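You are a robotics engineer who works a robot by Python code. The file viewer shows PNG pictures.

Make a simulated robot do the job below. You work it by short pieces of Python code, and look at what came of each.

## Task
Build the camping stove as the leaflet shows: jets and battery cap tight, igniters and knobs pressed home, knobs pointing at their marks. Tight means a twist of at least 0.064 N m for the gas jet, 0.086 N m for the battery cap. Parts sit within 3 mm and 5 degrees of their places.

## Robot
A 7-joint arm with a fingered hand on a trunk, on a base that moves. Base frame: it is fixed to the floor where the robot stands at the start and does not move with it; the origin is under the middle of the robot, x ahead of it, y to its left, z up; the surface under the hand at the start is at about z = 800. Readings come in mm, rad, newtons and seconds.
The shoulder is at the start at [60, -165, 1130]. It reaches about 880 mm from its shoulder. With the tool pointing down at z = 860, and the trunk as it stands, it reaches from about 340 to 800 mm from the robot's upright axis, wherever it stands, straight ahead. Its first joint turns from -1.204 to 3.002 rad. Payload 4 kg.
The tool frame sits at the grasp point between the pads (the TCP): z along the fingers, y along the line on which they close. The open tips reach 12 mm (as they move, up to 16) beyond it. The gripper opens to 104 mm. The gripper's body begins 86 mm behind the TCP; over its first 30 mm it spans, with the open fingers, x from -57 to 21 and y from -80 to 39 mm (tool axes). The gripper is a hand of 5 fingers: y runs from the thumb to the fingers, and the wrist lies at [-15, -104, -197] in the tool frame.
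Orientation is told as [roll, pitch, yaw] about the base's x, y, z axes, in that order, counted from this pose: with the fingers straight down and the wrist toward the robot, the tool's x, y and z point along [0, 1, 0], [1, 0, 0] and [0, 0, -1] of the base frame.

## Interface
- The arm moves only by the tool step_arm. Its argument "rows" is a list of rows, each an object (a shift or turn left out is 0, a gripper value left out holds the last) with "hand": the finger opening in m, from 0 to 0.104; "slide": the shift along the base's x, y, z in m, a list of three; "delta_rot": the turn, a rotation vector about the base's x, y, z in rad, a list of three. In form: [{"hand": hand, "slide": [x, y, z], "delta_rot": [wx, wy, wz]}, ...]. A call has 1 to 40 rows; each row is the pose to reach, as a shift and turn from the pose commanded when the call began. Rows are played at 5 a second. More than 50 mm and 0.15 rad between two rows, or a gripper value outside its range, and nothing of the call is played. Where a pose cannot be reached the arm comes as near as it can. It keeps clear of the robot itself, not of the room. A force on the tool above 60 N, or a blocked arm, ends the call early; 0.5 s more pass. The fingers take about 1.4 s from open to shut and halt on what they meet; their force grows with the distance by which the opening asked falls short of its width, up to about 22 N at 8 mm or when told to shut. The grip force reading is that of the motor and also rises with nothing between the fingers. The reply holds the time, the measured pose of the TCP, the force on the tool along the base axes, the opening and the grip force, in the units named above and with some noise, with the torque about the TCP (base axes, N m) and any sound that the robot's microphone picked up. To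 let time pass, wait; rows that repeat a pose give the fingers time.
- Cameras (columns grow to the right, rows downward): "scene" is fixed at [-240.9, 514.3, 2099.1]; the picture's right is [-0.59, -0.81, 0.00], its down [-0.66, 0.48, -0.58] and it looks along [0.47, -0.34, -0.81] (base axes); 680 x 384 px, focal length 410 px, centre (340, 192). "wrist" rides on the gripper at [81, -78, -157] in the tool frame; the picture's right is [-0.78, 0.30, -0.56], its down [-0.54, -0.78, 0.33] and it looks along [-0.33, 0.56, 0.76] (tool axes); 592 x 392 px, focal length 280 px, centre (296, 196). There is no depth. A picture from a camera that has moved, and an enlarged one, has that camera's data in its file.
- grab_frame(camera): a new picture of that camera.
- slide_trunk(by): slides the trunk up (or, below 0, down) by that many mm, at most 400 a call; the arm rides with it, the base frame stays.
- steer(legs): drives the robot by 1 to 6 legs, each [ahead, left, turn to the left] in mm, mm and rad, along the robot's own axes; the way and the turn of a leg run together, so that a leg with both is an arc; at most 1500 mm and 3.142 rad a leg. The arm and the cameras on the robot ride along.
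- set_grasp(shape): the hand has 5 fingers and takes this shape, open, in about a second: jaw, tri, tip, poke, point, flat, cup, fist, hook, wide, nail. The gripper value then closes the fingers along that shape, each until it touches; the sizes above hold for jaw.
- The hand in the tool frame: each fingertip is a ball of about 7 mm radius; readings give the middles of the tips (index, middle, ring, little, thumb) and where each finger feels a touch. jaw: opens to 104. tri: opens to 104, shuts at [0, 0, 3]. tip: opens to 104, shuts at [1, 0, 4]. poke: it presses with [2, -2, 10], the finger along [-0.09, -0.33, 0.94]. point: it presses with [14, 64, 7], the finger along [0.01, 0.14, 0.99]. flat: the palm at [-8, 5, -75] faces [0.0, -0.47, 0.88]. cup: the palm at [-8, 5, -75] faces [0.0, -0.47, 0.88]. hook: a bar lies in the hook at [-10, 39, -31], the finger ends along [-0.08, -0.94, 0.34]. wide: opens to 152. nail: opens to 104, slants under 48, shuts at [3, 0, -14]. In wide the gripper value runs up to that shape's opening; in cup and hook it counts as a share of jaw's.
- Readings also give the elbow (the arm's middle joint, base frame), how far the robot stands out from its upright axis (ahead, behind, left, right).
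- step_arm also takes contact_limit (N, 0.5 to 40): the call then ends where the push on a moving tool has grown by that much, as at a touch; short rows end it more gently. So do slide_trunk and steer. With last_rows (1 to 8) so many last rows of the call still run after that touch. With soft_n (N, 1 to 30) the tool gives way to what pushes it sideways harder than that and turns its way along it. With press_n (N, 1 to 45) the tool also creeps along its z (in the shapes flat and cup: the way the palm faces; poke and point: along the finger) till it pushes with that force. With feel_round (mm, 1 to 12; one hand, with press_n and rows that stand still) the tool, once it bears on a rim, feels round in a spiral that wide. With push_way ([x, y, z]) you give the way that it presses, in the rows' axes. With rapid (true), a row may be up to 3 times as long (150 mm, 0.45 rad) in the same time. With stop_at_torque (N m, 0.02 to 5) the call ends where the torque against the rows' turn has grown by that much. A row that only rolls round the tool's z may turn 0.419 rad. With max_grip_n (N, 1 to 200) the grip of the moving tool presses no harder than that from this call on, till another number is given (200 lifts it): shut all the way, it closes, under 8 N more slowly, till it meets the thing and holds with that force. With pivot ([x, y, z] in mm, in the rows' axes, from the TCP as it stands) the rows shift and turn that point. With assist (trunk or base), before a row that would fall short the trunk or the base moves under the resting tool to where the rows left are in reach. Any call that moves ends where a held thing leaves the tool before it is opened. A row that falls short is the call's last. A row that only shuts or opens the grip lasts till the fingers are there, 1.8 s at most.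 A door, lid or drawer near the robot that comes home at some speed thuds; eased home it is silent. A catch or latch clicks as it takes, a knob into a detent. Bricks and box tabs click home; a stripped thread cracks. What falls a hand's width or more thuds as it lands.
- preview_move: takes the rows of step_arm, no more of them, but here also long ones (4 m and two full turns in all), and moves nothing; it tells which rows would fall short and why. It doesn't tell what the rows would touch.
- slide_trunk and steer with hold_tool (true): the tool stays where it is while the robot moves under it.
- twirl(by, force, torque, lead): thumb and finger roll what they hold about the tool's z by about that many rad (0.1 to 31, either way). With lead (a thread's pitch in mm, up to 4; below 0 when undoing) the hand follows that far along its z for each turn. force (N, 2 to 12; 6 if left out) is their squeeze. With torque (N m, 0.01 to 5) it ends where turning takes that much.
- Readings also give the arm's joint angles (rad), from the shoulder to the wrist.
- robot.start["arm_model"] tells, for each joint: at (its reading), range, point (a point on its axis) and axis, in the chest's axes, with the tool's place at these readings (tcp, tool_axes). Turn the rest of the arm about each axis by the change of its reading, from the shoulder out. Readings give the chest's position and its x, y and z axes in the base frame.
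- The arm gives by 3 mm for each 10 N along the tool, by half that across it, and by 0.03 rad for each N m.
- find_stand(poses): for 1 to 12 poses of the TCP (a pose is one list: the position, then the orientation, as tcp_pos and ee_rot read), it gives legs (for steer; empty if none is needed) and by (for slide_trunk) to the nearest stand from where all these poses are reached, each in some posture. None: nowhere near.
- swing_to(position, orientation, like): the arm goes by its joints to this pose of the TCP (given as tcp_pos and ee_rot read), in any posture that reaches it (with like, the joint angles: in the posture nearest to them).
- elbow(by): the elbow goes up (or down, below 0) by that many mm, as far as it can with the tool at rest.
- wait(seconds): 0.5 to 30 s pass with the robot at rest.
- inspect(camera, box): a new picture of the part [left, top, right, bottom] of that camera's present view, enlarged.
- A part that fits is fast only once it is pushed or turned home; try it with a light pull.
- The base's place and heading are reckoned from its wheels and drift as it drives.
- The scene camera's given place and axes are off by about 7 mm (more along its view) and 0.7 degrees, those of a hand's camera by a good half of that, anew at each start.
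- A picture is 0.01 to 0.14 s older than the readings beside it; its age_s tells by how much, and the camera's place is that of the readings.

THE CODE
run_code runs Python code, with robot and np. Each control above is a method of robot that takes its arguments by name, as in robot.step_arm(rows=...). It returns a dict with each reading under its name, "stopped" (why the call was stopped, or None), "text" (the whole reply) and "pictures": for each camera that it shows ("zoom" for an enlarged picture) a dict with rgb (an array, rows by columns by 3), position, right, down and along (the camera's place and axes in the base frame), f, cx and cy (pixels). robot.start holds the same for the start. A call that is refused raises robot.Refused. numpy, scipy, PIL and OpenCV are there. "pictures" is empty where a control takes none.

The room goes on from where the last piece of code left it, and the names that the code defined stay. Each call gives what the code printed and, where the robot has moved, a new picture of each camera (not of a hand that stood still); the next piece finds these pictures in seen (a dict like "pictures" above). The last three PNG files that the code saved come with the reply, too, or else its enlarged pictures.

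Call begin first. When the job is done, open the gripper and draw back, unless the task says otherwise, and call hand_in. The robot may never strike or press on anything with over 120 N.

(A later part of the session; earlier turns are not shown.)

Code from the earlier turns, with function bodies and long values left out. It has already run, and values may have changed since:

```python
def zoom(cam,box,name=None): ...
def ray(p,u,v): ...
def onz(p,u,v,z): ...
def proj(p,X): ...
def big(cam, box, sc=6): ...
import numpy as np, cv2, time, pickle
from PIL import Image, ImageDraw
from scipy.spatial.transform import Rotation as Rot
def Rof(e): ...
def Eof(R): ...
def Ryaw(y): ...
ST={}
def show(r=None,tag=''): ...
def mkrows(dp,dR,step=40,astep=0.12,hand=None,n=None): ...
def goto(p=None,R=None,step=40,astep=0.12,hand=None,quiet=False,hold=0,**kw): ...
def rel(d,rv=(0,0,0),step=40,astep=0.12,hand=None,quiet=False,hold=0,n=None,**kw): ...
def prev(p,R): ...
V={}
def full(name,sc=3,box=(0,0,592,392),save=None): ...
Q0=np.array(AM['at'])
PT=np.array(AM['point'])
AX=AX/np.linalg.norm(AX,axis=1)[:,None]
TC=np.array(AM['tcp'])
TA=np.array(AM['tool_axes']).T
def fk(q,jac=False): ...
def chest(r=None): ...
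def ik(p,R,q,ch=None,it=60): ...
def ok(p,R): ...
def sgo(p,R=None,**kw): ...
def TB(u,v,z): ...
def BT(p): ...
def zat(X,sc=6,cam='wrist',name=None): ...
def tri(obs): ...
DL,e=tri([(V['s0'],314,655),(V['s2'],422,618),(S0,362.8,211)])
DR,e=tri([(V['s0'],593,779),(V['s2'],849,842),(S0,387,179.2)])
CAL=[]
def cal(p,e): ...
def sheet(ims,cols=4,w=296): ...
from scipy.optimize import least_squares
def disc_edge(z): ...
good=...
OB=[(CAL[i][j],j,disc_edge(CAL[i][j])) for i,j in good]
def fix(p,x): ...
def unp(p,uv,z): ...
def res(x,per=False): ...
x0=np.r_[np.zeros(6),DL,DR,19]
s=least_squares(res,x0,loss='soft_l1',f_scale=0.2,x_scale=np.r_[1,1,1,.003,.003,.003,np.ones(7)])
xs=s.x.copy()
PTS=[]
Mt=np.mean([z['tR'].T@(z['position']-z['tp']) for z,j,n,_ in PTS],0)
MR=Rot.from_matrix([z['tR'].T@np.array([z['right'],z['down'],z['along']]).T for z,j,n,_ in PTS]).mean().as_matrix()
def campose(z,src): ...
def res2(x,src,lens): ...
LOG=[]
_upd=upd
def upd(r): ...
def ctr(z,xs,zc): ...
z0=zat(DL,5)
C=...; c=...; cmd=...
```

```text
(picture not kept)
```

```python
def zat(X,sc=6,cam='wrist',name=None,p=None):
    p=p or robot.grab_frame(camera=cam)['pictures'][cam]
    H,W=p['rgb'].shape[:2]; u,v=proj(p,X); tw,th=int(W/sc),int(H/sc)
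    if not(0<u<W and 0<v<H): return None
    x0=int(np.clip(u-tw/2,0,W-tw)); y0=int(np.clip(v-th/2,0,H-th))
    z=zoom(cam,[x0,y0,x0+tw,y0+th],name); z['r']=LOG[-1]
    return z
def full(name,sc=3,box=(0,0,592,392),save=None):
    q=big('wrist',list(box),sc); q['r']=LOG[-1]; V[name]=q
    if save: Image.fromarray(q['rgb']).save(save)
    return q
CAL2=[]
def cal(p,e):
    if not ok(p,Rof(e)): return
    goto(p,Rof(e),quiet=True); upd(robot.wait(seconds=0.5))
    g=robot.grab_frame(camera='wrist')['pictures']['wrist']
    CAL2.append((zat(DL,4,p=g),zat(DR,4,p=g)))
for p,e in [((380,-90,900),(0,0,0.35)),((430,-240,900),(0,0,0.35)),((430,-240,900),(0,0,-0.3)),((430,-220,900),(0,0,-1.0)),((400,-100,900),(0,0,-0.7)),((380,-80,900),(0,0,0.0)),
            ((380,-80,900),(0,0,1.0)),((380,-70,900),(0,0,1.7)),((420,-220,900),(0,0,1.9)),((420,-240,900),(0,0,1.1)),((410,-230,930),(0.4,0,0.35)),((410,-230,930),(-0.4,0,0.35)),
            ((380,-200,930),(0,0.45,0.35)),((420,-220,930),(0,-0.3,0.35)),((410,-220,1000),(0,0,0.35)),((430,-240,1050),(0,0,-0.2))]:
    cal(p,e)
Image.fromarray(sheet([None if z is None else z['rgb'] for ab in CAL2 for z in ab],6,250)).save('a.png')
print(set(tuple(l['trunk travel left (down, up)']) for l in LOG), set(tuple(l['robot x, y, heading']) for l in LOG))
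for l in LOG[-30::3]: print(l['chest position'],l['chest axes'][2],l['chest axes'][0])
```

```text
{(-625.0, 285.0)} {(-110.6, -99.3, 0.346), (-110.5, -99.2, 0.346), (-110.6, -99.2, 0.346)}
[-107.7, -103.1, 1129.2] [0.0025, -0.0035, 1.0] [0.9408, 0.3389, -0.0011]
[-106.9, -102.5, 1133.7] [0.0027, -0.0027, 1.0] [0.9408, 0.339, -0.0017]
[-107.0, -101.0, 1131.8] [0.0031, -0.0009, 1.0] [0.9408, 0.339, -0.0026]
[-107.1, -99.6, 1129.9] [0.0029, -0.0017, 1.0] [0.9408, 0.339, -0.0022]
[-107.7, -102.0, 1129.1] [0.0032, -0.0021, 1.0] [0.9408, 0.339, -0.0023]
[-106.3, -101.7, 1129.2] [0.0031, -0.0028, 1.0] [0.9408, 0.339, -0.002]
[-107.9, -103.2, 1131.7] [0.0023, -0.0033, 1.0] [0.9408, 0.3389, -0.0011]
[-107.3, -102.6, 1131.2] [0.0026, -0.0026, 1.0] [0.9408, 0.3389, -0.0016]
[-108.2, -102.7, 1130.7] [0.0022, -0.003, 1.0] [0.9408, 0.339, -0.0011]
[-108.0, -102.6, 1130.7] [0.0025, -0.0029, 1.0] [0.9408, 0.3389, -0.0013]
at 88 s; pictures: scene, wrist, a.png
```

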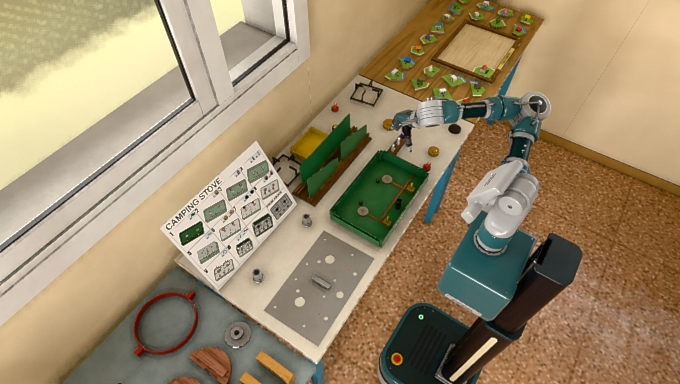

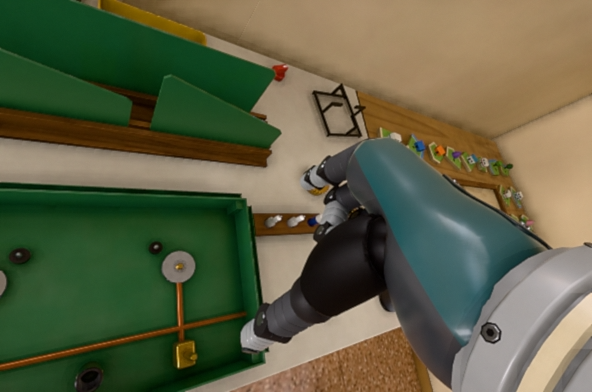

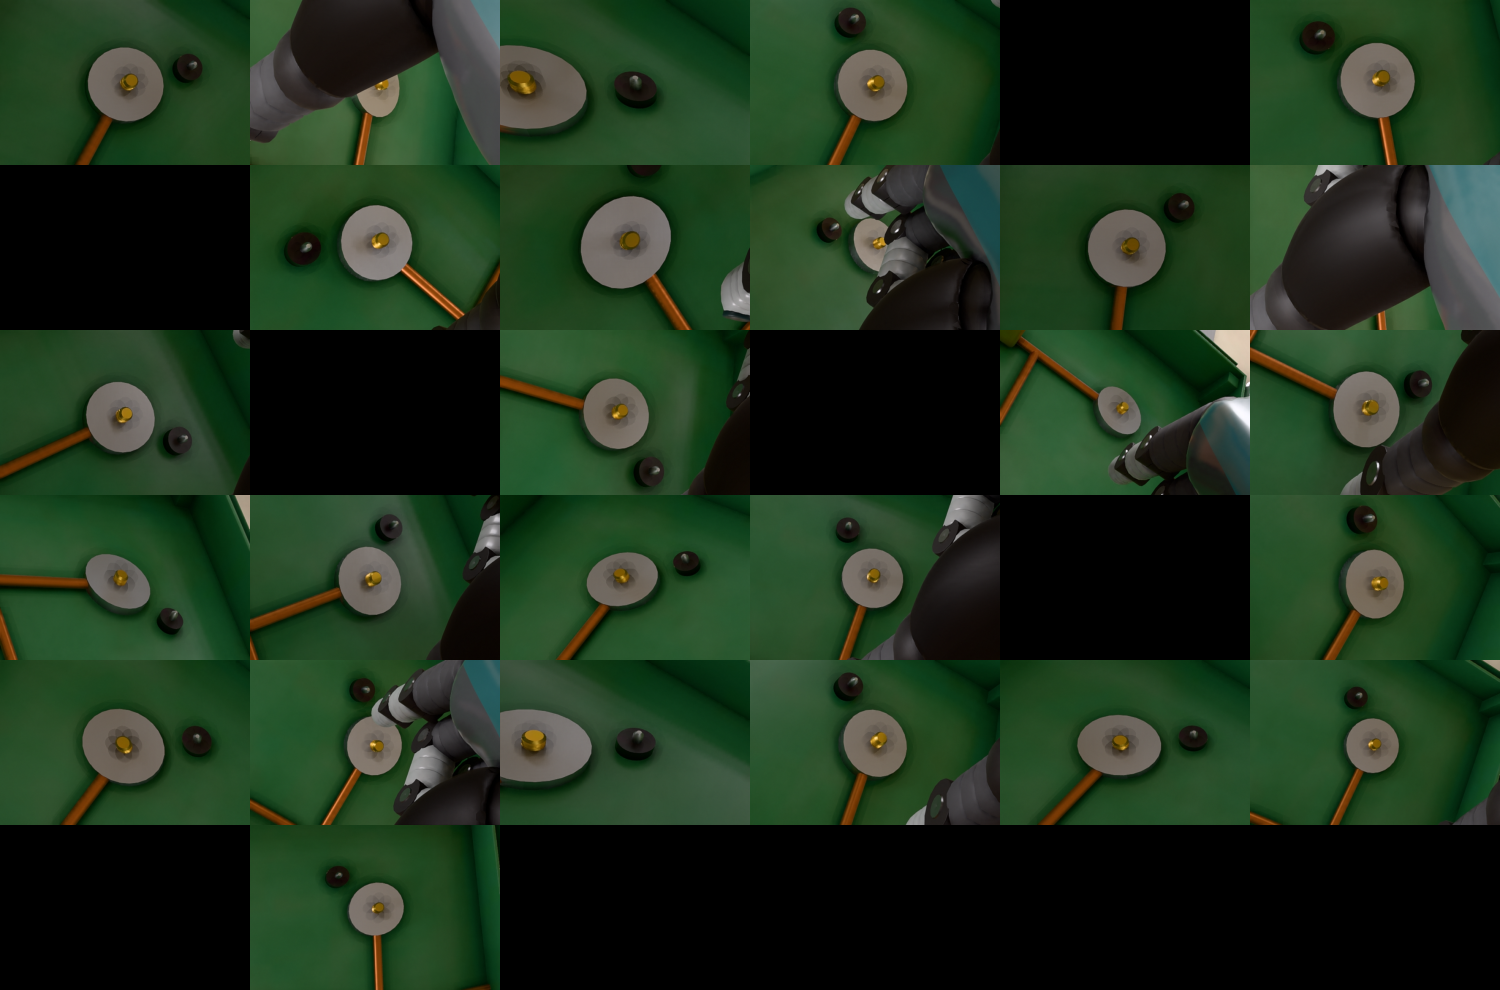

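```python
good2=[(0,0),(1,0),(1,1),(2,1),(3,1),(4,0),(5,0),(6,0),(7,0),(8,1),(9,0),(9,1),(10,0),(10,1),(11,1),(12,0),(13,0),(13,1),(14,0),(14,1),(15,1)]
P2=[]
for i,j in good2:
    z=CAL2[i][j]; c_=disc_edge(z); q=fix(z,xs); zc=815; P=unp(q,c_,zc)
    f=least_squares(lambda y:np.linalg.norm(P[:,:2]-y[:2],axis=1)-y[2],[*xs[6+3*j:8+3*j],19.8],loss='cauchy',f_scale=0.1).x
    rr=np.linalg.norm(P[:,:2]-f[:2],axis=1)-f[2]
    # keep 8 points of the fitted circle as image measurements
    ang=np.arange(6)*np.pi/3; uv=proj(q,np.c_[f[0]+f[2]*np.cos(ang),f[1]+f[2]*np.sin(ang),np.full(6,zc)])
    inl=c_[abs(rr)<0.3]; inl=inl[np.linspace(0,len(inl)-1,16).astype(int)]
    P2.append((z['r'],j,(inl-[z['cx'],z['cy']])/z['f']))
    if np.median(abs(rr))>0.1: print('poor',i,j,np.median(abs(rr)))
def rodr(v):
    th=np.linalg.norm(v,axis=-1)[...,None,None]; K=np.zeros(v.shape[:-1]+(3,3))
    K[...,0,1]=-v[...,2];K[...,0,2]=v[...,1];K[...,1,0]=v[...,2];K[...,1,2]=-v[...,0];K[...,2,0]=-v[...,1];K[...,2,1]=v[...,0]
    th=np.maximum(th,1e-12); return np.eye(3)+np.sin(th)/th*K+(1-np.cos(th))/th**2*(K@K)
SIG=np.r_[np.full(7,.003),np.full(21,.7),np.full(21,.002),np.full(3,4.),np.full(3,.005),np.full(3,4.)]
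def pack(rs):
    q=np.array([r['joint angles'] for r in rs]); C=np.array([r['chest axes'] for r in rs]).transpose(0,2,1)
    u,_,vt=np.linalg.svd(C); C=u@vt
    H=np.array([505-r['trunk travel left (down, up)'][0] for r in rs])
    c=np.array([r['robot x, y, heading'][:2]+[0] for r in rs])+C[:,:,2]*H[:,None]
    return q,c,C
def fkc(pk,k):
    q,c,C=pk; n=len(q); R=np.tile(np.eye(3),(n,1,1)); t=np.zeros((n,3))
    for i in range(7):
        a=AX[i]+k[28+3*i:31+3*i]; a=a/np.linalg.norm(a); p=PT[i]+k[7+3*i:10+3*i]
        Ri=rodr(a*(q[:,i]-Q0[i]+k[i])[:,None]); t=t+np.einsum('nij,nj->ni',R,p-Ri@p); R=R@Ri
    p=R@(TC+k[49:52])+t+k[55:58]; R=R@TAo@rodr(k[52:55])
    return np.einsum('nij,nj->ni',C,p)+c,C@R
u,_,vt=np.linalg.svd(TA); TAo=u@vt
def uniq(L):
    out=[];last=None
    for l in L:
        key=np.array(l['joint angles'])
        if last is not None and np.abs(key-last).max()<0.02: continue
        if np.linalg.norm(l['ft_force'])>3: continue
        out.append(l); last=key
    return out
def fitall():
    global KC,CT,CR,LENS,sol
    LL=uniq(LOG); pkL=pack(LL); pL=np.array([l['tcp_pos'] for l in LL]); RL=np.array([Rof(l['ee_rot']) for l in LL])
    pkV=pack([p[0] for p in P2]); J=np.array([p[1] for p in P2]); N=np.array([p[2] for p in P2])
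    def rs(x,rep=False):
        k=x[:58]*SIG; y=x[58:]
        p,R=fkc(pkL,k); e1=(p-pL); e2=Rot.from_matrix(R@RL.transpose(0,2,1)).as_rotvec()
        p,R=fkc(pkV,k); o=p+R@(Mt+y[:3]); Rc=R@MR@rodr(y[3:6]*.001)
        n=N*(1+.001*y[13]+.001*y[14]*(N**2).sum(-1,keepdims=True))
        d=np.einsum('nij,nkj->nki',Rc,np.concatenate([n,np.ones(n.shape[:2]+(1,))],-1))
        Cc=y[6:12].reshape(2,3)[J]
        P=o[:,None]+d*((Cc[:,2]-o[:,2])[:,None]/d[...,2])[...,None]
        e3=np.linalg.norm(P[...,:2]-Cc[:,None,:2],axis=-1)-y[12]
        if rep: print(len(LL),'tcp res',e1.std(0),e2.std(0),'vis',e3.std(),'\n',y,'\n |k|',np.abs(x[:58]).max())
        return np.r_[x[:58],e1.ravel()/.9,e2.ravel()/.003,e3.ravel()/.45,y[:3]/5,y[3:6]/8,y[13]/3,y[14]/3]
    sol=least_squares(rs,np.r_[np.zeros(64),xs[6:13],0,0],x_scale='jac'); rs(sol.x,True)
    KC=sol.x[:58]*SIG; y=sol.x[58:]; CT=Mt+y[:3]; CR=MR@rodr(y[3:6]*.001); LENS=y[13:15]
    cov=np.linalg.inv(sol.jac.T@sol.jac); print(np.sqrt(np.diag(cov))[58:])
fitall(); print(CT)
Image.fromarray(np.zeros((8,8,3),np.uint8)).save('a.png')
```

```text
19 tcp res [0.6795 0.5012 1.4822] [0.0017 0.0016 0.0017] vis 0.33030708134721987 
 [  -2.6358   -0.6432   -1.9866   -0.9505    5.2686    7.4163  380.0594  -49.165   816.9067  442.0653 -217.0074  816.5245   19.7587   -0.6796   -0.1115] 
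 |k| 1.2684889813393756
[0.6811 0.629  1.2494 1.7732 1.9891 1.592  0.4038 0.4578 1.1641 0.379  0.3704 1.1722 0.053  2.4316 1.965 ]
[  78.4391  -79.1029 -158.9371]
at 88 s; pictures: a.png
```

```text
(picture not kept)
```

```python
LL=uniq(LOG); pk=pack(LL); p,R=fkc(pk,KC)
E=np.array([l['tcp_pos'] for l in LL])-p; Ec=np.array([l['chest position'] for l in LL])-pk[1]
print(np.c_[E,Ec,p].round(1)); print([np.corrcoef(E[:,i],Ec[:,i])[0,1] for i in range(3)])
```

```text
[[   0.4   -0.5    1.6   -0.5    1.     3.   372.9 -129.7  929.6]
 [  -1.3   -0.7    1.7   -0.4    1.     3.   370.7 -125.5  929.2]
 [  -0.8    0.3    1.3   -0.5    1.     3.   371.1 -129.9  929.4]
 [  -0.     1.1   -1.7   -0.5    0.1   -1.   379.6  -90.   901.1]
 [   1.    -0.7   -2.     0.1    0.1   -0.8  428.8 -240.8  901.2]
 [   0.6   -0.4    2.2    0.5   -0.3    3.7  429.6 -239.3  898.5]
 [  -0.5   -0.     2.    -0.8   -0.3    3.4  430.2 -219.1  898.5]
 [  -0.1    0.5    0.7    0.1   -0.8    1.8  400.4 -100.3  899.7]
 [   0.8    0.6   -0.7    0.2    1.5   -0.1  381.   -80.7  899.9]
 [  -0.1    0.1   -0.6    0.2    1.5    0.3  381.2  -79.   899.6]
 [   0.1   -0.2   -0.1   -0.7   -0.5   -0.9  382.   -70.5  900.1]
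 [  -0.1   -0.5   -1.     0.9    0.6   -0.8  417.8 -219.1  899.8]
 [   1.1   -0.    -1.5   -0.6   -1.    -1.1  421.2 -239.8  900.5]
 [  -1.    -0.1   -0.3    0.1   -0.3    1.7  409.1 -229.8  930.8]
 [  -0.7    0.2   -1.1    0.3   -0.5    1.2  410.3 -229.9  931.9]
 [  -0.1    0.7   -0.3    0.4    1.     0.8  381.6 -199.9  929.9]
 [   1.1   -0.3    2.1   -0.1   -0.1    0.7  419.1 -221.5  929.7]
 [  -0.1    0.4    0.5   -0.2   -0.1    0.6  409.8 -219.   998.7]
 [  -0.3   -0.5   -2.9    0.9   -0.9   -1.4  428.9 -239.4 1052.3]]
[np.float64(0.036009532742084474), np.float64(0.11342820841712925), np.float64(0.8475097783945466)]
at 88 s; pictures: none, as the robot has not moved
```

```python
def fitall(alpha=None):
    global KC,CT,CR,LENS,sol
    LL=uniq(LOG); pkL=pack(LL); pL=np.array([l['tcp_pos'] for l in LL]); RL=np.array([Rof(l['ee_rot']) for l in LL])
    dzL=np.array([l['chest position'][2] for l in LL])-pkL[1][:,2]
    pkV=pack([p[0] for p in P2]); J=np.array([p[1] for p in P2]); N=np.array([p[2] for p in P2])
    dzV=np.array([p[0]['chest position'][2] for p in P2])-pkV[1][:,2]
    def rs(x,rep=False):
        k=x[:58]*SIG; y=x[58:]
        p,R=fkc(pkL,k); e1=(p-pL); e1[:,2]+=dzL*0.8; e2=Rot.from_matrix(R@RL.transpose(0,2,1)).as_rotvec()
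        p,R=fkc(pkV,k); p[:,2]+=dzV*(y[15] if alpha is None else alpha); o=p+R@(Mt+y[:3]); Rc=R@MR@rodr(y[3:6]*.001)
        n=N
        d=np.einsum('nij,nkj->nki',Rc,np.concatenate([n,np.ones(n.shape[:2]+(1,))],-1))
        Cc=y[6:12].reshape(2,3)[J]
        P=o[:,None]+d*((Cc[:,2]-o[:,2])[:,None]/d[...,2])[...,None]
        e3=np.linalg.norm(P[...,:2]-Cc[:,None,:2],axis=-1)-y[12]
        if rep: print(len(LL),'tcp res',e1.std(0),e2.std(0),'vis',e3.std(),'\n',y,'\n |k|',np.abs(x[:58]).max())
        return np.r_[x[:58],e1.ravel()/.8,e2.ravel()/.002,e3.ravel()/.45,y[:3]/5,y[3:6]/8,y[13]/3,y[14]/3,y[15]/10,(y[8]-y[11])/0.1]
    sol=least_squares(rs,np.r_[np.zeros(64),xs[6:13],0,0,0],x_scale='jac'); rs(sol.x,True)
    KC=sol.x[:58]*SIG; y=sol.x[58:]; CT=Mt+y[:3]; CR=MR@rodr(y[3:6]*.001)
    cov=np.linalg.inv(sol.jac.T@sol.jac); print(np.sqrt(np.diag(cov))[58:])
fitall(); print(CT); fitall(0); print(CT)
```

```text
19 tcp res [0.6489 0.567  0.7959] [0.0013 0.0015 0.0016] vis 0.2799086337645762 
 [  -3.0905   -1.1911   -2.0052    1.3871    4.9008    6.6869  379.7356  -49.2683  816.4787  442.0707 -217.1113  816.4743   19.7759    0.        0.
    0.6155] 
 |k| 0.9459719071310121
[0.6299 0.5057 1.0209 1.6118 1.6484 1.3149 0.3596 0.409  1.0532 0.3326 0.3274 1.0545 0.0497 3.     3.     0.0781]
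[  77.9843  -79.6508 -158.9557]
19 tcp res [0.6803 0.5054 0.7831] [0.0015 0.0015 0.0016] vis 0.3347206422590657 
 [  -2.5899   -0.3699   -1.7699   -1.3299    5.038     6.6526  380.0372  -49.076   815.8967  442.063  -216.9459  815.8397   19.7579    0.        0.
    0.    ] 
 |k| 1.1742529399957695
[ 0.6261  0.4953  1.0202  1.573   1.6525  1.3164  0.358   0.4082  1.05    0.3328  0.3268  1.0508  0.0496  3.      3.     10.    ]
[  78.4849  -78.8296 -158.7204]
at 88 s; pictures: none, as the robot has not moved
```

```python
fitall(0.62)
DL=sol.x[64:67].copy(); DR=sol.x[67:70].copy()
def est(r):
    pk=pack([r]); p,R=fkc(pk,KC); p=p[0].copy(); p[2]+=0.62*(r['chest position'][2]-pk[1][0,2]); return p,R[0]
def upd(r):
    if 'tcp_pos' in r:
        l={k:v for k,v in r.items() if k!='pictures'}; LOG.append(l); ST['r']=l; ST['p'],ST['R']=est(l)
    return r
def cv_(z):
    p,R=est(z['r']); q=dict(z); q['position']=p+R@CT; q['right'],q['down'],q['along']=(R@CR).T; q['tp']=p; q['tR']=R; return q
def nowcam():
    Rc=ST['R']@CR
    return dict(position=ST['p']+ST['R']@CT,right=Rc[:,0],down=Rc[:,1],along=Rc[:,2],f=280.,cx=296.,cy=196.)
def zat(X,sc=6,name=None):
    W,H=592,392; u,v=proj(nowcam(),X); tw,th=int(W/sc),int(H/sc)
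    if not(0<u<W and 0<v<H): return None
    x0=int(np.clip(u-tw/2,0,W-tw)); y0=int(np.clip(v-th/2,0,H-th))
    z=zoom('wrist',[x0,y0,x0+tw,y0+th],name); z['r']=ST['r']; return cv_(z)
def full(name,sc=3,box=(0,0,592,392),save=None):
    q=big('wrist',list(box),sc); q['r']=ST['r']; q=cv_(q); V[name]=q
    if save: Image.fromarray(q['rgb']).save(save)
    return q
def show(r=None,tag=''):
    r=r or ST['r']; p,R=est(r)
    print(tag,'t',r.get('time'),'p',p.round(1),'e',Eof(R).round(3),'raw',r['tcp_pos'],'F',r.get('mean force',r['ft_force']),'T',r['torque'],'w',r['width'],'g',r['gripper_force'],'stop:',r['stopped'])
    known=('time','tcp_pos','ee_rot','ft_force','mean force','torque','width','gripper_force','shape','fingertips','joint angles','elbow','trunk travel','robot x','stands out','chest','joints allow')
    for l in r['text'].split('\n'):
        if not l.startswith(known): print('    |',l)
def settle(s=0.5): return upd(robot.wait(seconds=s))
def blank(): Image.fromarray(np.zeros((8,8,3),np.uint8)).save('a.png')
settle()
print(robot.grab_frame(camera='wrist')['pictures']['wrist']['f'])
print(DL,DR,np.linalg.norm(DL-DR),np.arctan2(*(DL-DR)[1::-1])-np.pi/2)
sgo((540,-500,970),Ryaw(0.2)); settle(); full('r1',3,save='a.png');
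```

```text
19 tcp res [0.6488 0.5676 0.7962] [0.0013 0.0015 0.0016] vis 0.279849014405064 
 [  -3.0942   -1.1967   -2.007     1.4062    4.8989    6.6861  379.7333  -49.2697  816.4828  442.0708 -217.1125  816.4788   19.7761    0.        0.
    0.    ] 
 |k| 0.9516817222918774
[ 0.6268  0.4958  1.0204  1.5779  1.6482  1.3149  0.3575  0.4083  1.0507  0.3326  0.3267  1.0516  0.0496  3.      3.     10.    ]
280.5
[379.7333 -49.2697 816.4828] [ 442.0708 -217.1125  816.4788] 179.0450928723946 0.3556144789251605
 t 90.2 p [ 540.3 -501.7  968.7] e [-0.004  0.004  0.196] raw [540.9, -500.7, 970.0] F [-0.3, 0.5, -0.4] T [-0.02, -0.02, -0.01] w 103.9 g 0.1 stop: None
at 91 s; pictures: scene, wrist, a.png
```

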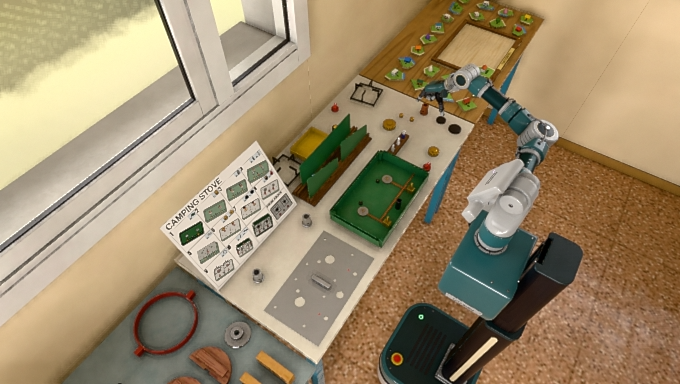

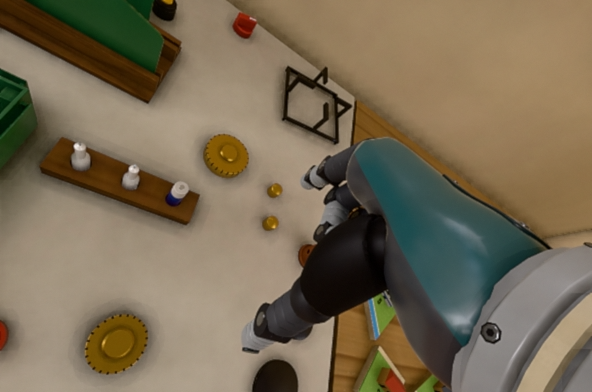

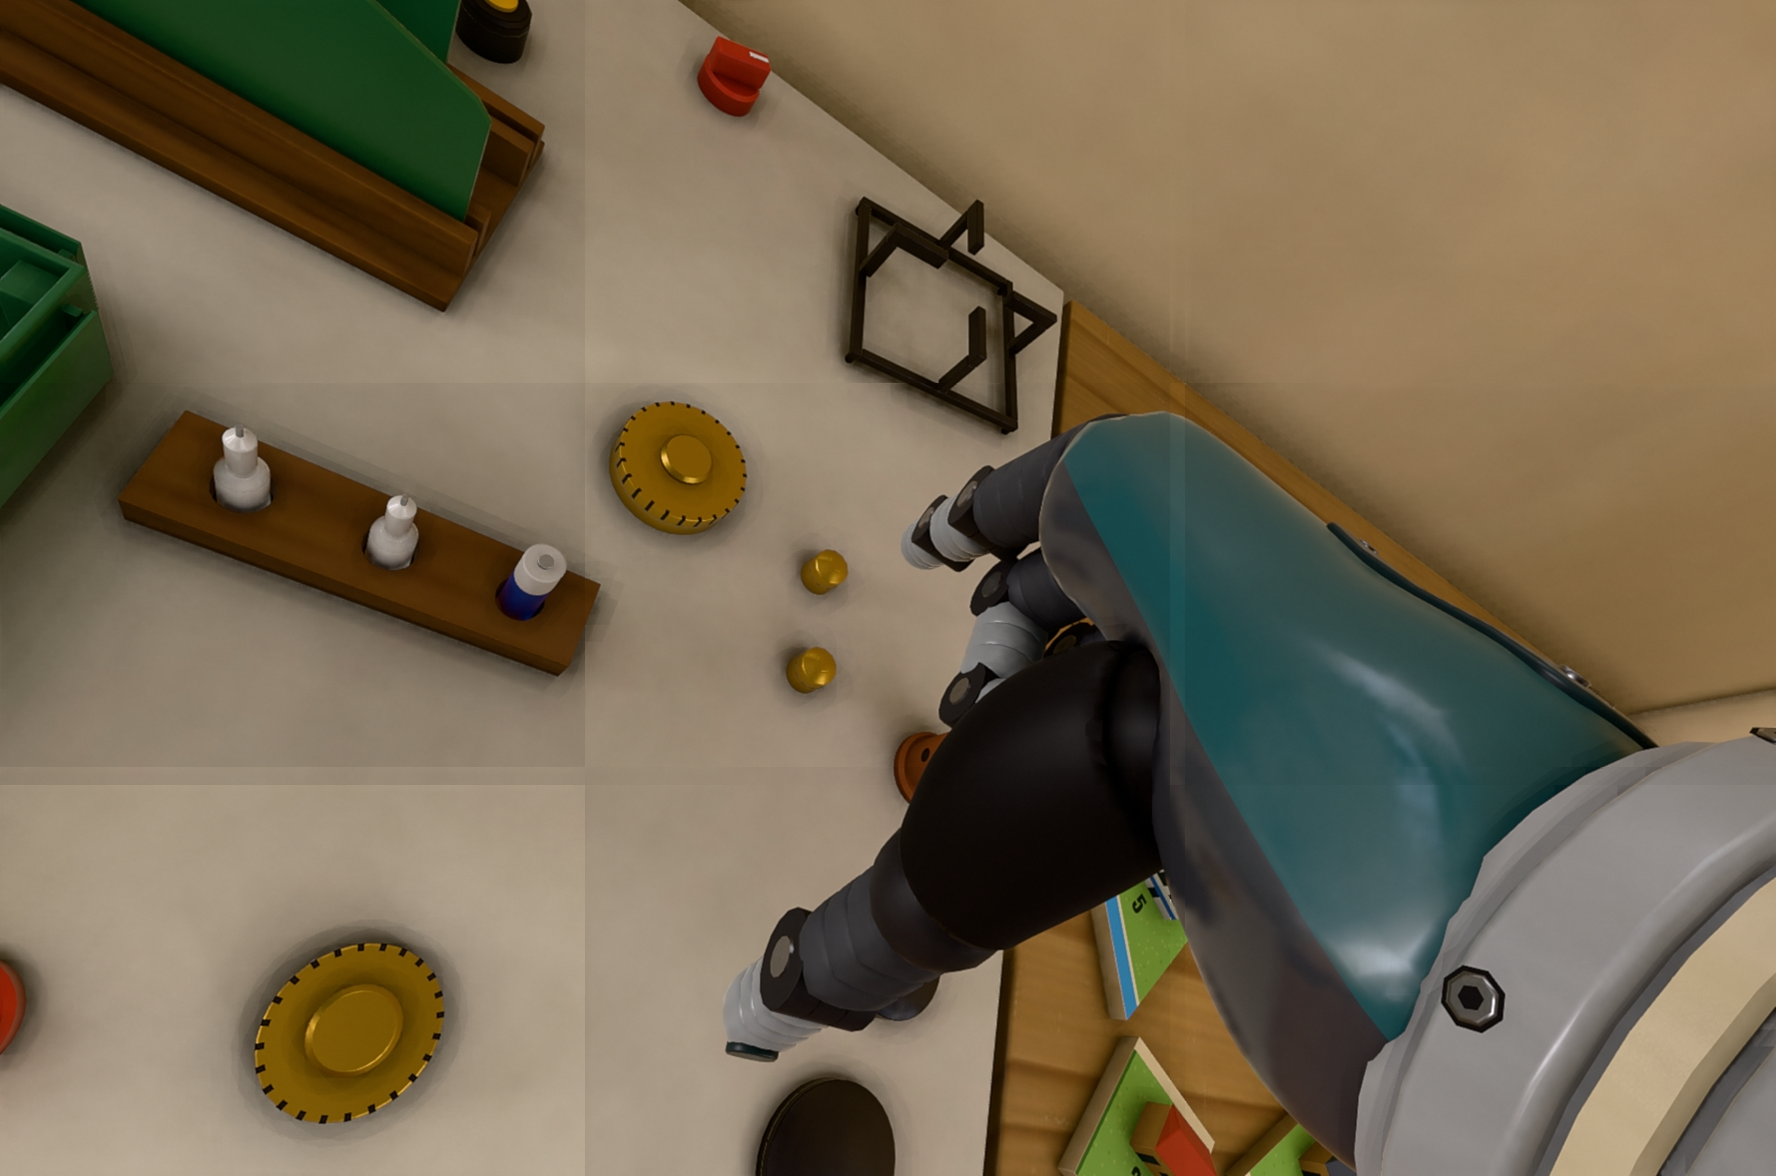

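```python
sgo((560,-470,950),Ryaw(-0.7)); settle(); full('r2',3,save='a.png');
sgo((540,-520,960),Ryaw(1.1)); settle(); full('r3',3,save='b.png');
```

```text
t 92.8 p [ 560.4 -469.4  951.8] e [-0.002 -0.007 -0.698] raw [559.7, -469.8, 951.5] F [0.3, -0.2, 0.2] T [-0.01, 0.01, 0.02] w 103.9 g 0.0 stop: None
 t 97.4 p [ 540.6 -521.9  961.3] e [ 0.003 -0.002  1.099] raw [539.5, -520.8, 960.1] F [0.0, -0.1, -0.5] T [-0.02, 0.02, -0.02] w 103.9 g 0.1 stop: None
at 98 s; pictures: scene, wrist, a.png, b.png
```

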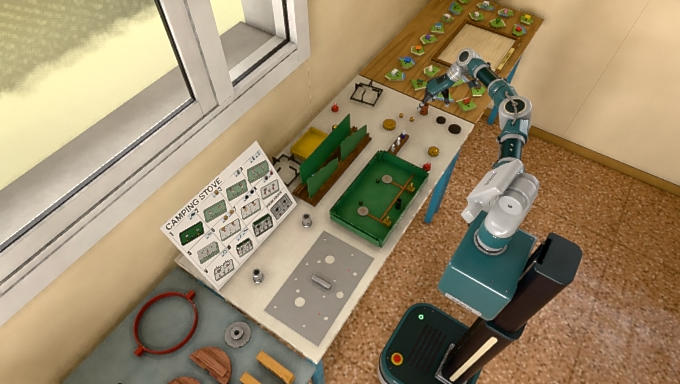

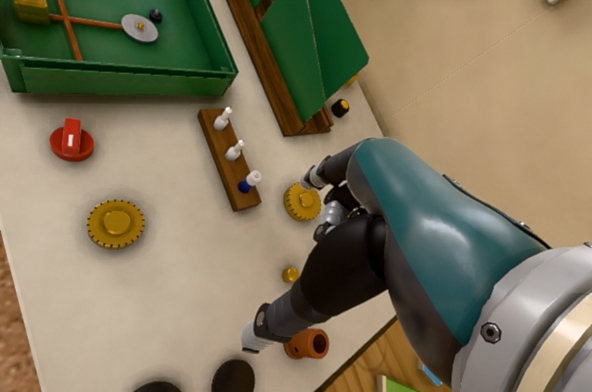

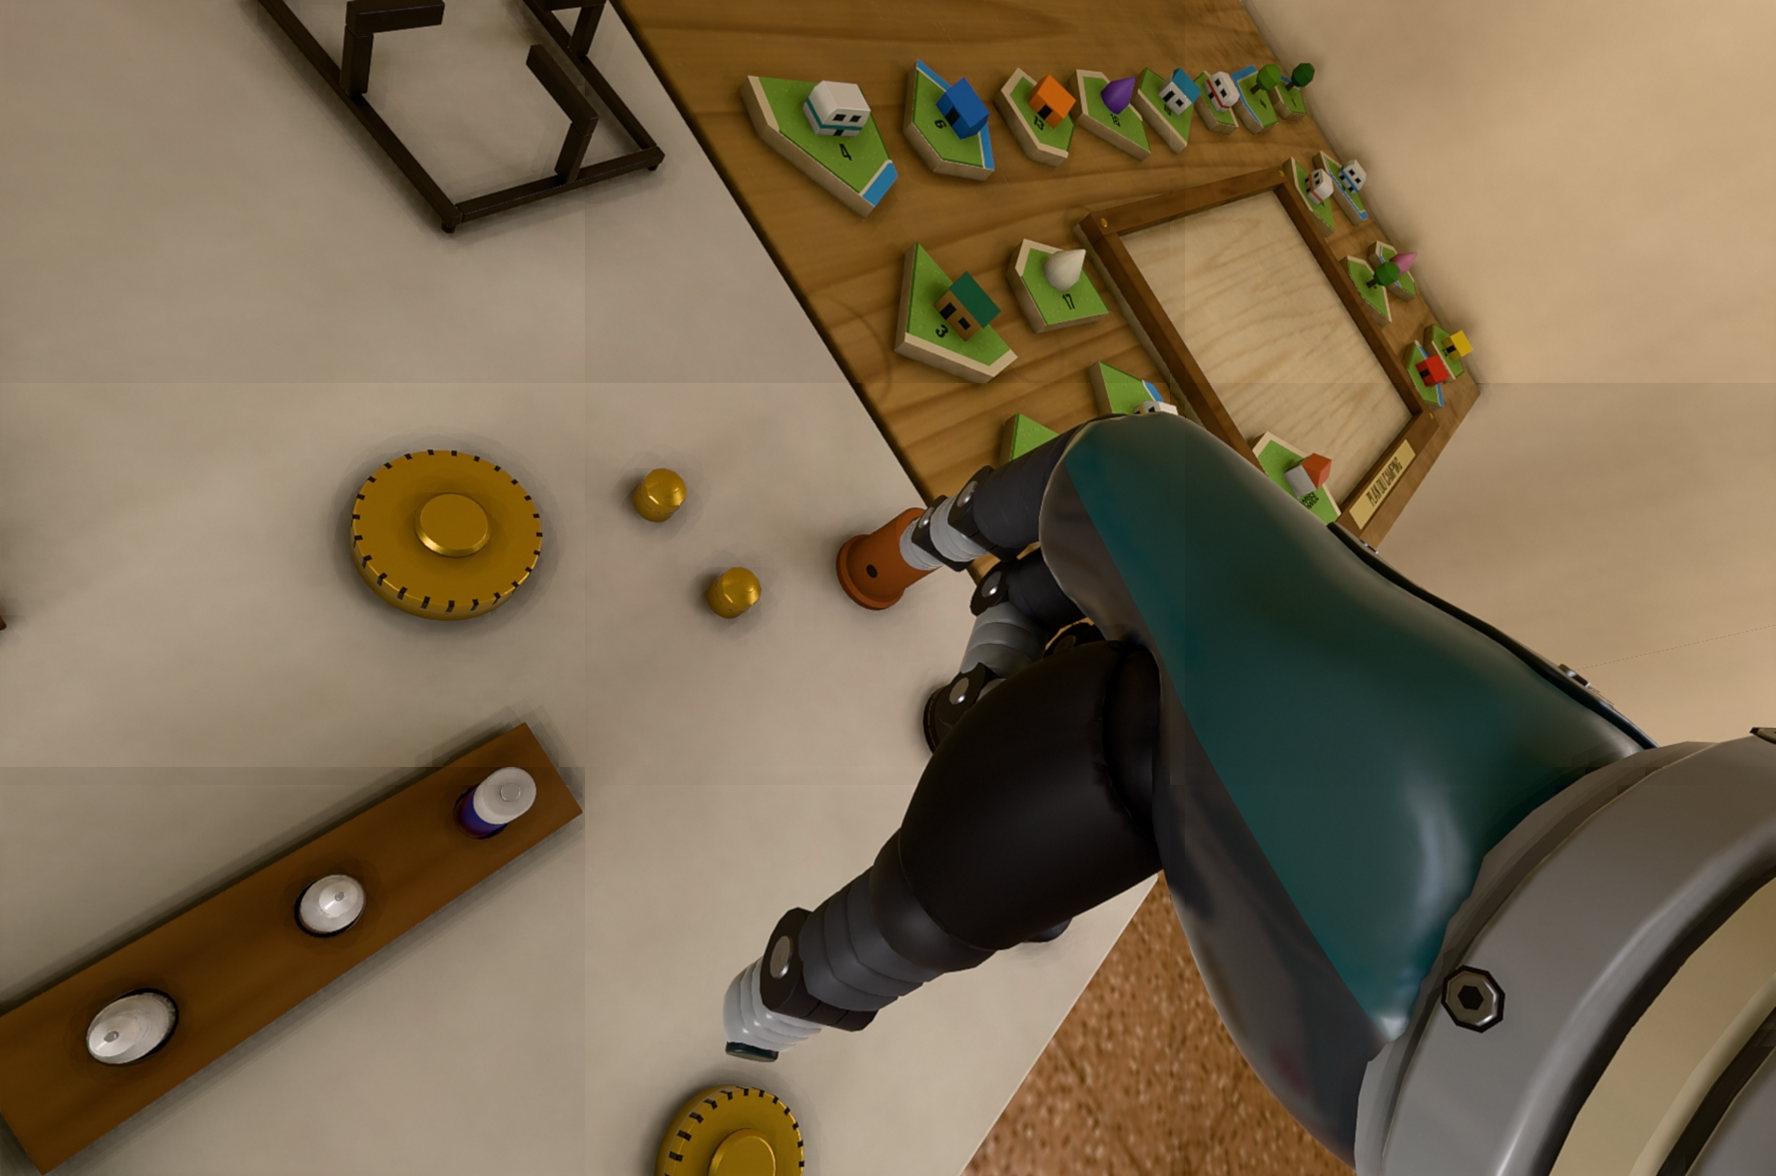

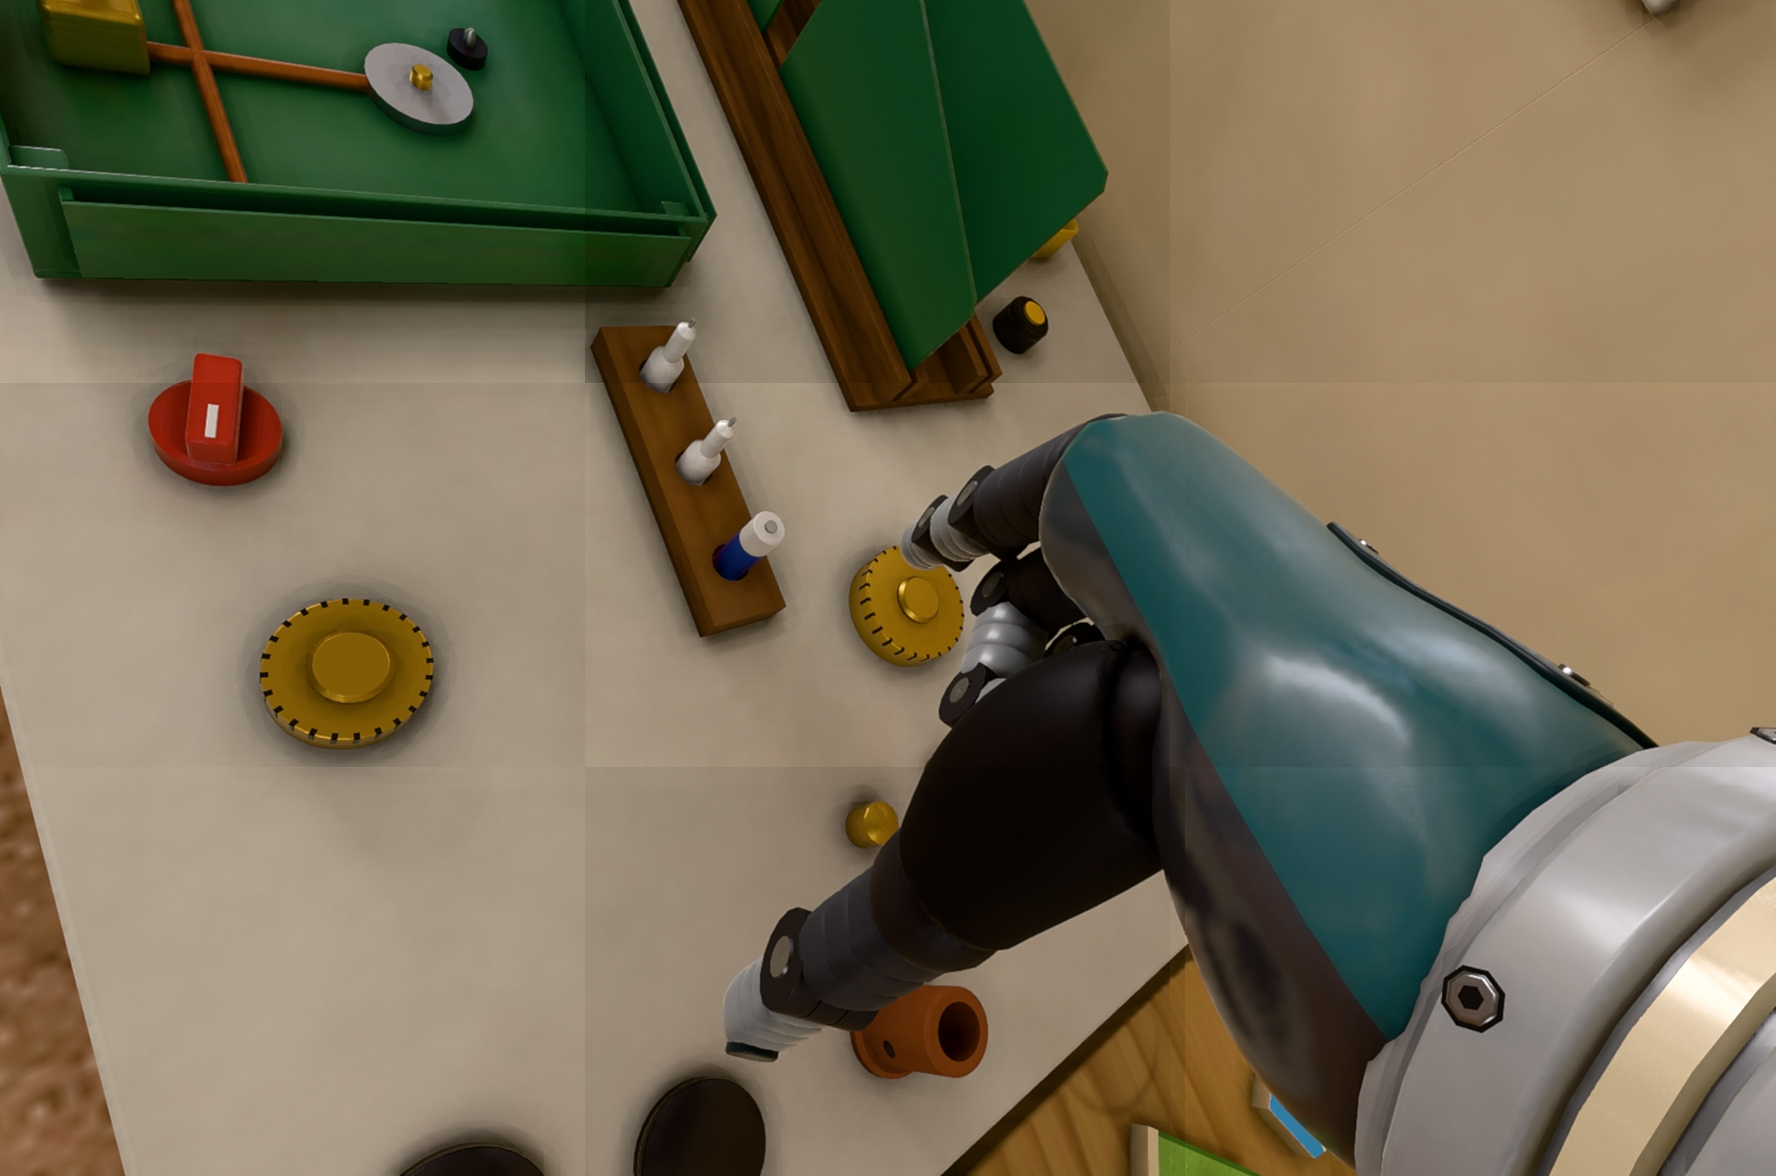

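```python
np.set_printoptions(precision=2)
r1,r2,r3=V['r1'],V['r2'],V['r3']
F={}
for nm,obs in dict(
 ign1=[(r1,240,429),(r2,111,1037),(r3,693,321)], ign2=[(r1,404,498),(r2,338,897),(r3,733,420)], batt=[(r1,546,562),(r2,511,792),(r3,771,527)],
 headL=[(r1,687,458),(r2,454,521),(r3,921,598)], headS=[(r1,356,1027),(r3,351,664)],
 jetA=[(r1,829,567),(r2,665,488)], jetB=[(r1,818,665),(r2,740,588),(r3,878,821)],
 blockcorner_top=[(r1,600,586),(r2,526,724),(r3,786,608)], blockc2top=[(r1,570,666),(r2,582,812),(r3,702,636)],
 rackcorner=[(r1,446,310),(r3,851,411)], bcap=[(r1,504,-2),(r3,1036,314)],
 gratefoot=[(r1,1009,433),(r2,448,231)],
 ).items():
    X,e=tri(obs); F[nm]=X; print(nm,X,e,BT(X))
```

```text
ign1 [ 543.66 -332.65  857.14] [0.93 0.48 0.92] [ 396.63 -498.9   857.14]
ign2 [ 559.36 -374.09  856.66] [0.96 0.56 1.18] [ 397.18 -543.21  856.66]
batt [ 574.98 -416.68  853.95] [0.95 0.33 1.19] [ 397.25 -588.58  853.95]
headL [ 672.04 -422.41  818.56] [1.92 0.25 1.67] [ 486.45 -627.24  818.56]
headS [ 444.78 -471.09  817.23] [0.13 0.13] [ 256.28 -595.04  817.23]
jetA [ 685.65 -503.7   811.58] [1.05 1.05] [ 471.37 -708.27  811.58]
jetB [ 639.67 -525.21  814.14] [0.71 0.15 0.61] [ 420.8  -712.71  814.14]
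blockcorner_top [ 600.09 -433.97  815.21] [1.17 0.49 1.63] [ 414.9  -613.43  815.21]
blockc2top [ 567.62 -447.3   808.09] [1.87 0.58 1.62] [ 379.83 -614.81  808.09]
rackcorner [ 652.65 -314.22  804.48] [0.66 0.66] [ 505.33 -518.96  804.48]
bcap [ 780.48 -224.18  830.5 ] [1.47 1.47] [ 656.29 -478.22  830.5 ]
gratefoot [ 715.92 -460.91  912.73] [47.13 47.13] [ 514.47 -678.46  912.73]
at 98 s; pictures: none, as the robot has not moved
```

```python
TR={}
def track(nm,obs):
    TR[nm]=[(p['r'],np.array([(u-p['cx'])/p['f'],(v-p['cy'])/p['f']])) for p,u,v in obs]; F[nm]=tri(obs)[0]
for nm,obs in dict(
 ign1=[(r1,240,429),(r2,111,1037),(r3,693,321)], ign2=[(r1,404,498),(r2,338,897),(r3,733,420)], batt=[(r1,546,562),(r2,511,792),(r3,771,527)],
 headL=[(r1,687,458),(r2,454,521),(r3,921,598)], headS=[(r1,356,1027),(r3,351,664)],
 jetA=[(r1,829,567),(r2,665,488)], jetB=[(r1,818,665),(r2,740,588),(r3,878,821)],
 blockcorner_top=[(r1,600,586),(r2,526,724),(r3,786,608)],
 rackcorner=[(r1,446,310),(r3,851,411)], bcap=[(r1,504,-2),(r3,1036,314)]).items(): track(nm,obs)
def fitall(alpha=0.62,ks=1.0,commit=True):
    global KC,CT,CR,sol,DL,DR
    LL=uniq(LOG); pkL=pack(LL); pL=np.array([l['tcp_pos'] for l in LL]); RL=np.array([Rof(l['ee_rot']) for l in LL])
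    dzL=np.array([l['chest position'][2] for l in LL])-pkL[1][:,2]
    pkV=pack([p[0] for p in P2]); J=np.array([p[1] for p in P2]); N=np.array([p[2] for p in P2])
    dzV=np.array([p[0]['chest position'][2] for p in P2])-pkV[1][:,2]
    names=list(TR); ob=[(i,r,n) for i,nm in enumerate(names) for r,n in TR[nm]]
    pkT=pack([o[1] for o in ob]); IT=np.array([o[0] for o in ob]); NT=np.array([o[2] for o in ob]); dzT=np.array([o[1]['chest position'][2] for o in ob])-pkT[1][:,2]
    def rs(x,rep=False):
        k=x[:58]*SIG*ks; y=x[58:71]; X=x[71:].reshape(-1,3)
        p,R=fkc(pkL,k); e1=(p-pL); e1[:,2]+=dzL*0.8; e2=Rot.from_matrix(R@RL.transpose(0,2,1)).as_rotvec()
        M=MR@rodr(y[3:6]*.001)
        p,R=fkc(pkV,k); p[:,2]+=dzV*alpha; o=p+R@(Mt+y[:3]); Rc=R@M
        d=np.einsum('nij,nkj->nki',Rc,np.concatenate([N,np.ones(N.shape[:2]+(1,))],-1))
        Cc=y[6:12].reshape(2,3)[J]
        P=o[:,None]+d*((Cc[:,2]-o[:,2])[:,None]/d[...,2])[...,None]
        e3=np.linalg.norm(P[...,:2]-Cc[:,None,:2],axis=-1)-y[12]
        p,R=fkc(pkT,k); p[:,2]+=dzT*alpha; o=p+R@(Mt+y[:3]); d=np.einsum('nji,nj->ni',R@M,X[IT]-o); e4=d[:,:2]-NT*d[:,2:]
        if rep: print(len(LL),'tcp res',e1.std(0),e2.std(0)*1000,'vis',e3.std(),'trk',e4.std(),'\n',y,'\n |k|',np.abs(x[:58]).max(),(x[:58]**2).sum()); print(e1[-4:])
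        return np.r_[x[:58],e1.ravel()/.8,e2.ravel()/.002,e3.ravel()/.6,e4.ravel()/.7,y[:3]/5,y[3:6]/8,(y[8]-y[11])/0.1]
    so=least_squares(rs,np.r_[np.zeros(64),DL,DR,19.8,np.array([F[n] for n in names]).ravel()],x_scale='jac'); rs(so.x,True)
    if commit:
        sol=so; KC=sol.x[:58]*SIG*ks; y=sol.x[58:]; CT=Mt+y[:3]; CR=MR@rodr(y[3:6]*.001); DL=y[6:9].copy(); DR=y[9:12].copy()
        for n,X in zip(names,sol.x[71:].reshape(-1,3)): F[n]=X.copy()
fitall(ks=3,commit=False); fitall(ks=1.5)
for n in TR: print(n,F[n],BT(F[n]))
```

```text
22 tcp res [0.65 0.54 0.81] [1.29 1.43 1.63] vis 0.289168746135419 trk 0.37939996880496446 
 [  -3.66   -1.12   -2.21    1.57    2.5     7.11  379.56  -49.19  816.45  441.93 -217.21  816.45   19.78] 
 |k| 0.7346115454752483 2.2090279224744385
[[ 0.36  0.26  1.55]
 [-0.52 -0.2  -0.63]
 [ 0.51  0.86 -0.54]
 [ 0.36 -0.3  -0.23]]
22 tcp res [0.65 0.56 0.8 ] [1.26 1.43 1.57] vis 0.29254937950760185 trk 0.39845348692932336 
 [  -3.73   -1.08   -2.28    1.59    2.21    6.86  379.54  -49.24  816.56  441.93 -217.19  816.56   19.78] 
 |k| 0.941319168106455 4.88005041877921
[[ 0.45  0.2   1.39]
 [-0.54 -0.23 -0.82]
 [ 0.48  0.91 -0.5 ]
 [ 0.34 -0.27 -0.19]]
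ign1 [ 543.08 -331.64  856.66] [ 396.43 -497.75  856.66]
ign2 [ 558.82 -373.19  856.19] [ 396.97 -542.18  856.19]
batt [ 574.44 -415.88  853.55] [ 397.01 -587.64  853.55]
headL [ 671.54 -421.42  817.87] [ 486.33 -626.14  817.87]
headS [ 444.   -470.45  817.18] [ 255.77 -594.17  817.18]
jetA [ 684.99 -502.52  812.01] [ 471.14 -706.94  812.01]
jetB [ 639.15 -524.31  813.49] [ 420.61 -711.69  813.49]
blockcorner_top [ 599.55 -433.05  814.57] [ 414.7  -612.38  814.57]
rackcorner [ 652.43 -312.46  803.  ] [ 505.74 -517.23  803.  ]
bcap [ 780.79 -221.87  828.85] [ 657.37 -476.15  828.85]
at 98 s; pictures: none, as the robot has not moved
```

```python
def bill(z,X,half=25,ppm=10,zr=None,marks=True):
    X=np.array(X,float); d=X-z['position']; d[2]=0; d/=np.linalg.norm(d); lat=np.array([d[1],-d[0],0])
    zr=zr or (X[2]-half,X[2]+half)
    xs_=(np.arange(int(2*half*ppm))+.5)/ppm-half; zs=zr[1]-(np.arange(int((zr[1]-zr[0])*ppm))+.5)/ppm
    G=np.zeros((len(zs),len(xs_),3)); G[...,:2]=X[:2]+xs_[None,:,None]*lat[:2]; G[...,2]=zs[:,None]
    uv=proj(z,G).astype(np.float32)-.5
    im=cv2.remap(z['rgb'],uv[...,0],uv[...,1],cv2.INTER_CUBIC); im=np.ascontiguousarray(im)
    if marks:
        for x in range(-int(half)//5*5,int(half)+1,5):
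            c=int((x+half)*ppm); cv2.line(im,(c,0),(c,12 if x else 30),(0,255,255),1); cv2.line(im,(c,im.shape[0]-(12 if x else 30)),(c,im.shape[0]),(0,255,255),1)
        for h in range(int(np.ceil(zr[0]/5))*5,int(zr[1])+1,5):
            c=int((zr[1]-h)*ppm); cv2.line(im,(0,c),(10,c),(0,255,255),1); cv2.putText(im,str(h),(12,c+4),0,0.4,(0,255,255),1)
    return im,lat
def rings(z,specs,sc=2,gamma=1.0):
    im=z['rgb']
    if gamma!=1: im=(255*(im/255.)**gamma).astype(np.uint8)
    im=cv2.resize(im,None,fx=sc,fy=sc,interpolation=cv2.INTER_CUBIC)
    a=np.linspace(0,2*np.pi,48,endpoint=False)
    for sp in specs:
        C,r=np.array(sp[0],float),sp[1]; col=sp[2] if len(sp)>2 else (0,255,255)
        for u,v in proj(z,C+np.c_[r*np.cos(a),r*np.sin(a),0*a])*sc: cv2.circle(im,(int(u*16-8),int(v*16-8)),16,col,-1,cv2.LINE_AA,4)
        u,v=proj(z,C)*sc; cv2.drawMarker(im,(int(u),int(v)),col,cv2.MARKER_CROSS,9,1)
    return im
def save(im,n='a.png'): Image.fromarray(im).save(n)
sgo((639,-524,900),Ryaw(0.35),hand=36)
sgo((639,-524,850),Ryaw(0.35)); settle()
print(ST['r']['fingertips'])
zB=zat([639,-524,808]); zA=zat([685,-502.5,808])
save(np.hstack([bill(zB,[639.15,-524.3,810],20,14)[0],bill(zA,[685,-502.5,810],20,14)[0]]))
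save(cv2.resize(zB['rgb'],None,fx=2,fy=2,interpolation=cv2.INTER_CUBIC),'b.png')
```

```text
t 99.8 p [ 635.6 -524.8  896.8] e [-0.01  0.01  0.34] raw [638.2, -521.6, 898.2] F [-0.7, -0.3, 0.6] T [0.0, 0.0, 0.03] w 31.8 g 0.0 stop: None
PREVIEW: would fall short: row 1, 2 (row 1: joint 1, 5 at its end (1 is at the shoulder); short by 24.0 mm and 0.017 rad; another posture of the arm reaches the last pose; with assist the robot looks for a place from which the rows are in reach)
Traceback (most recent call last):
  File "code24", line 27, in <module>
    sgo((639,-524,850),Ryaw(0.35)); settle()
    ~~~^^^^^^^^^^^^^^^^^^^^^^^^^^^
AssertionError: not reachable
at 100 s; pictures: scene, wrist
```

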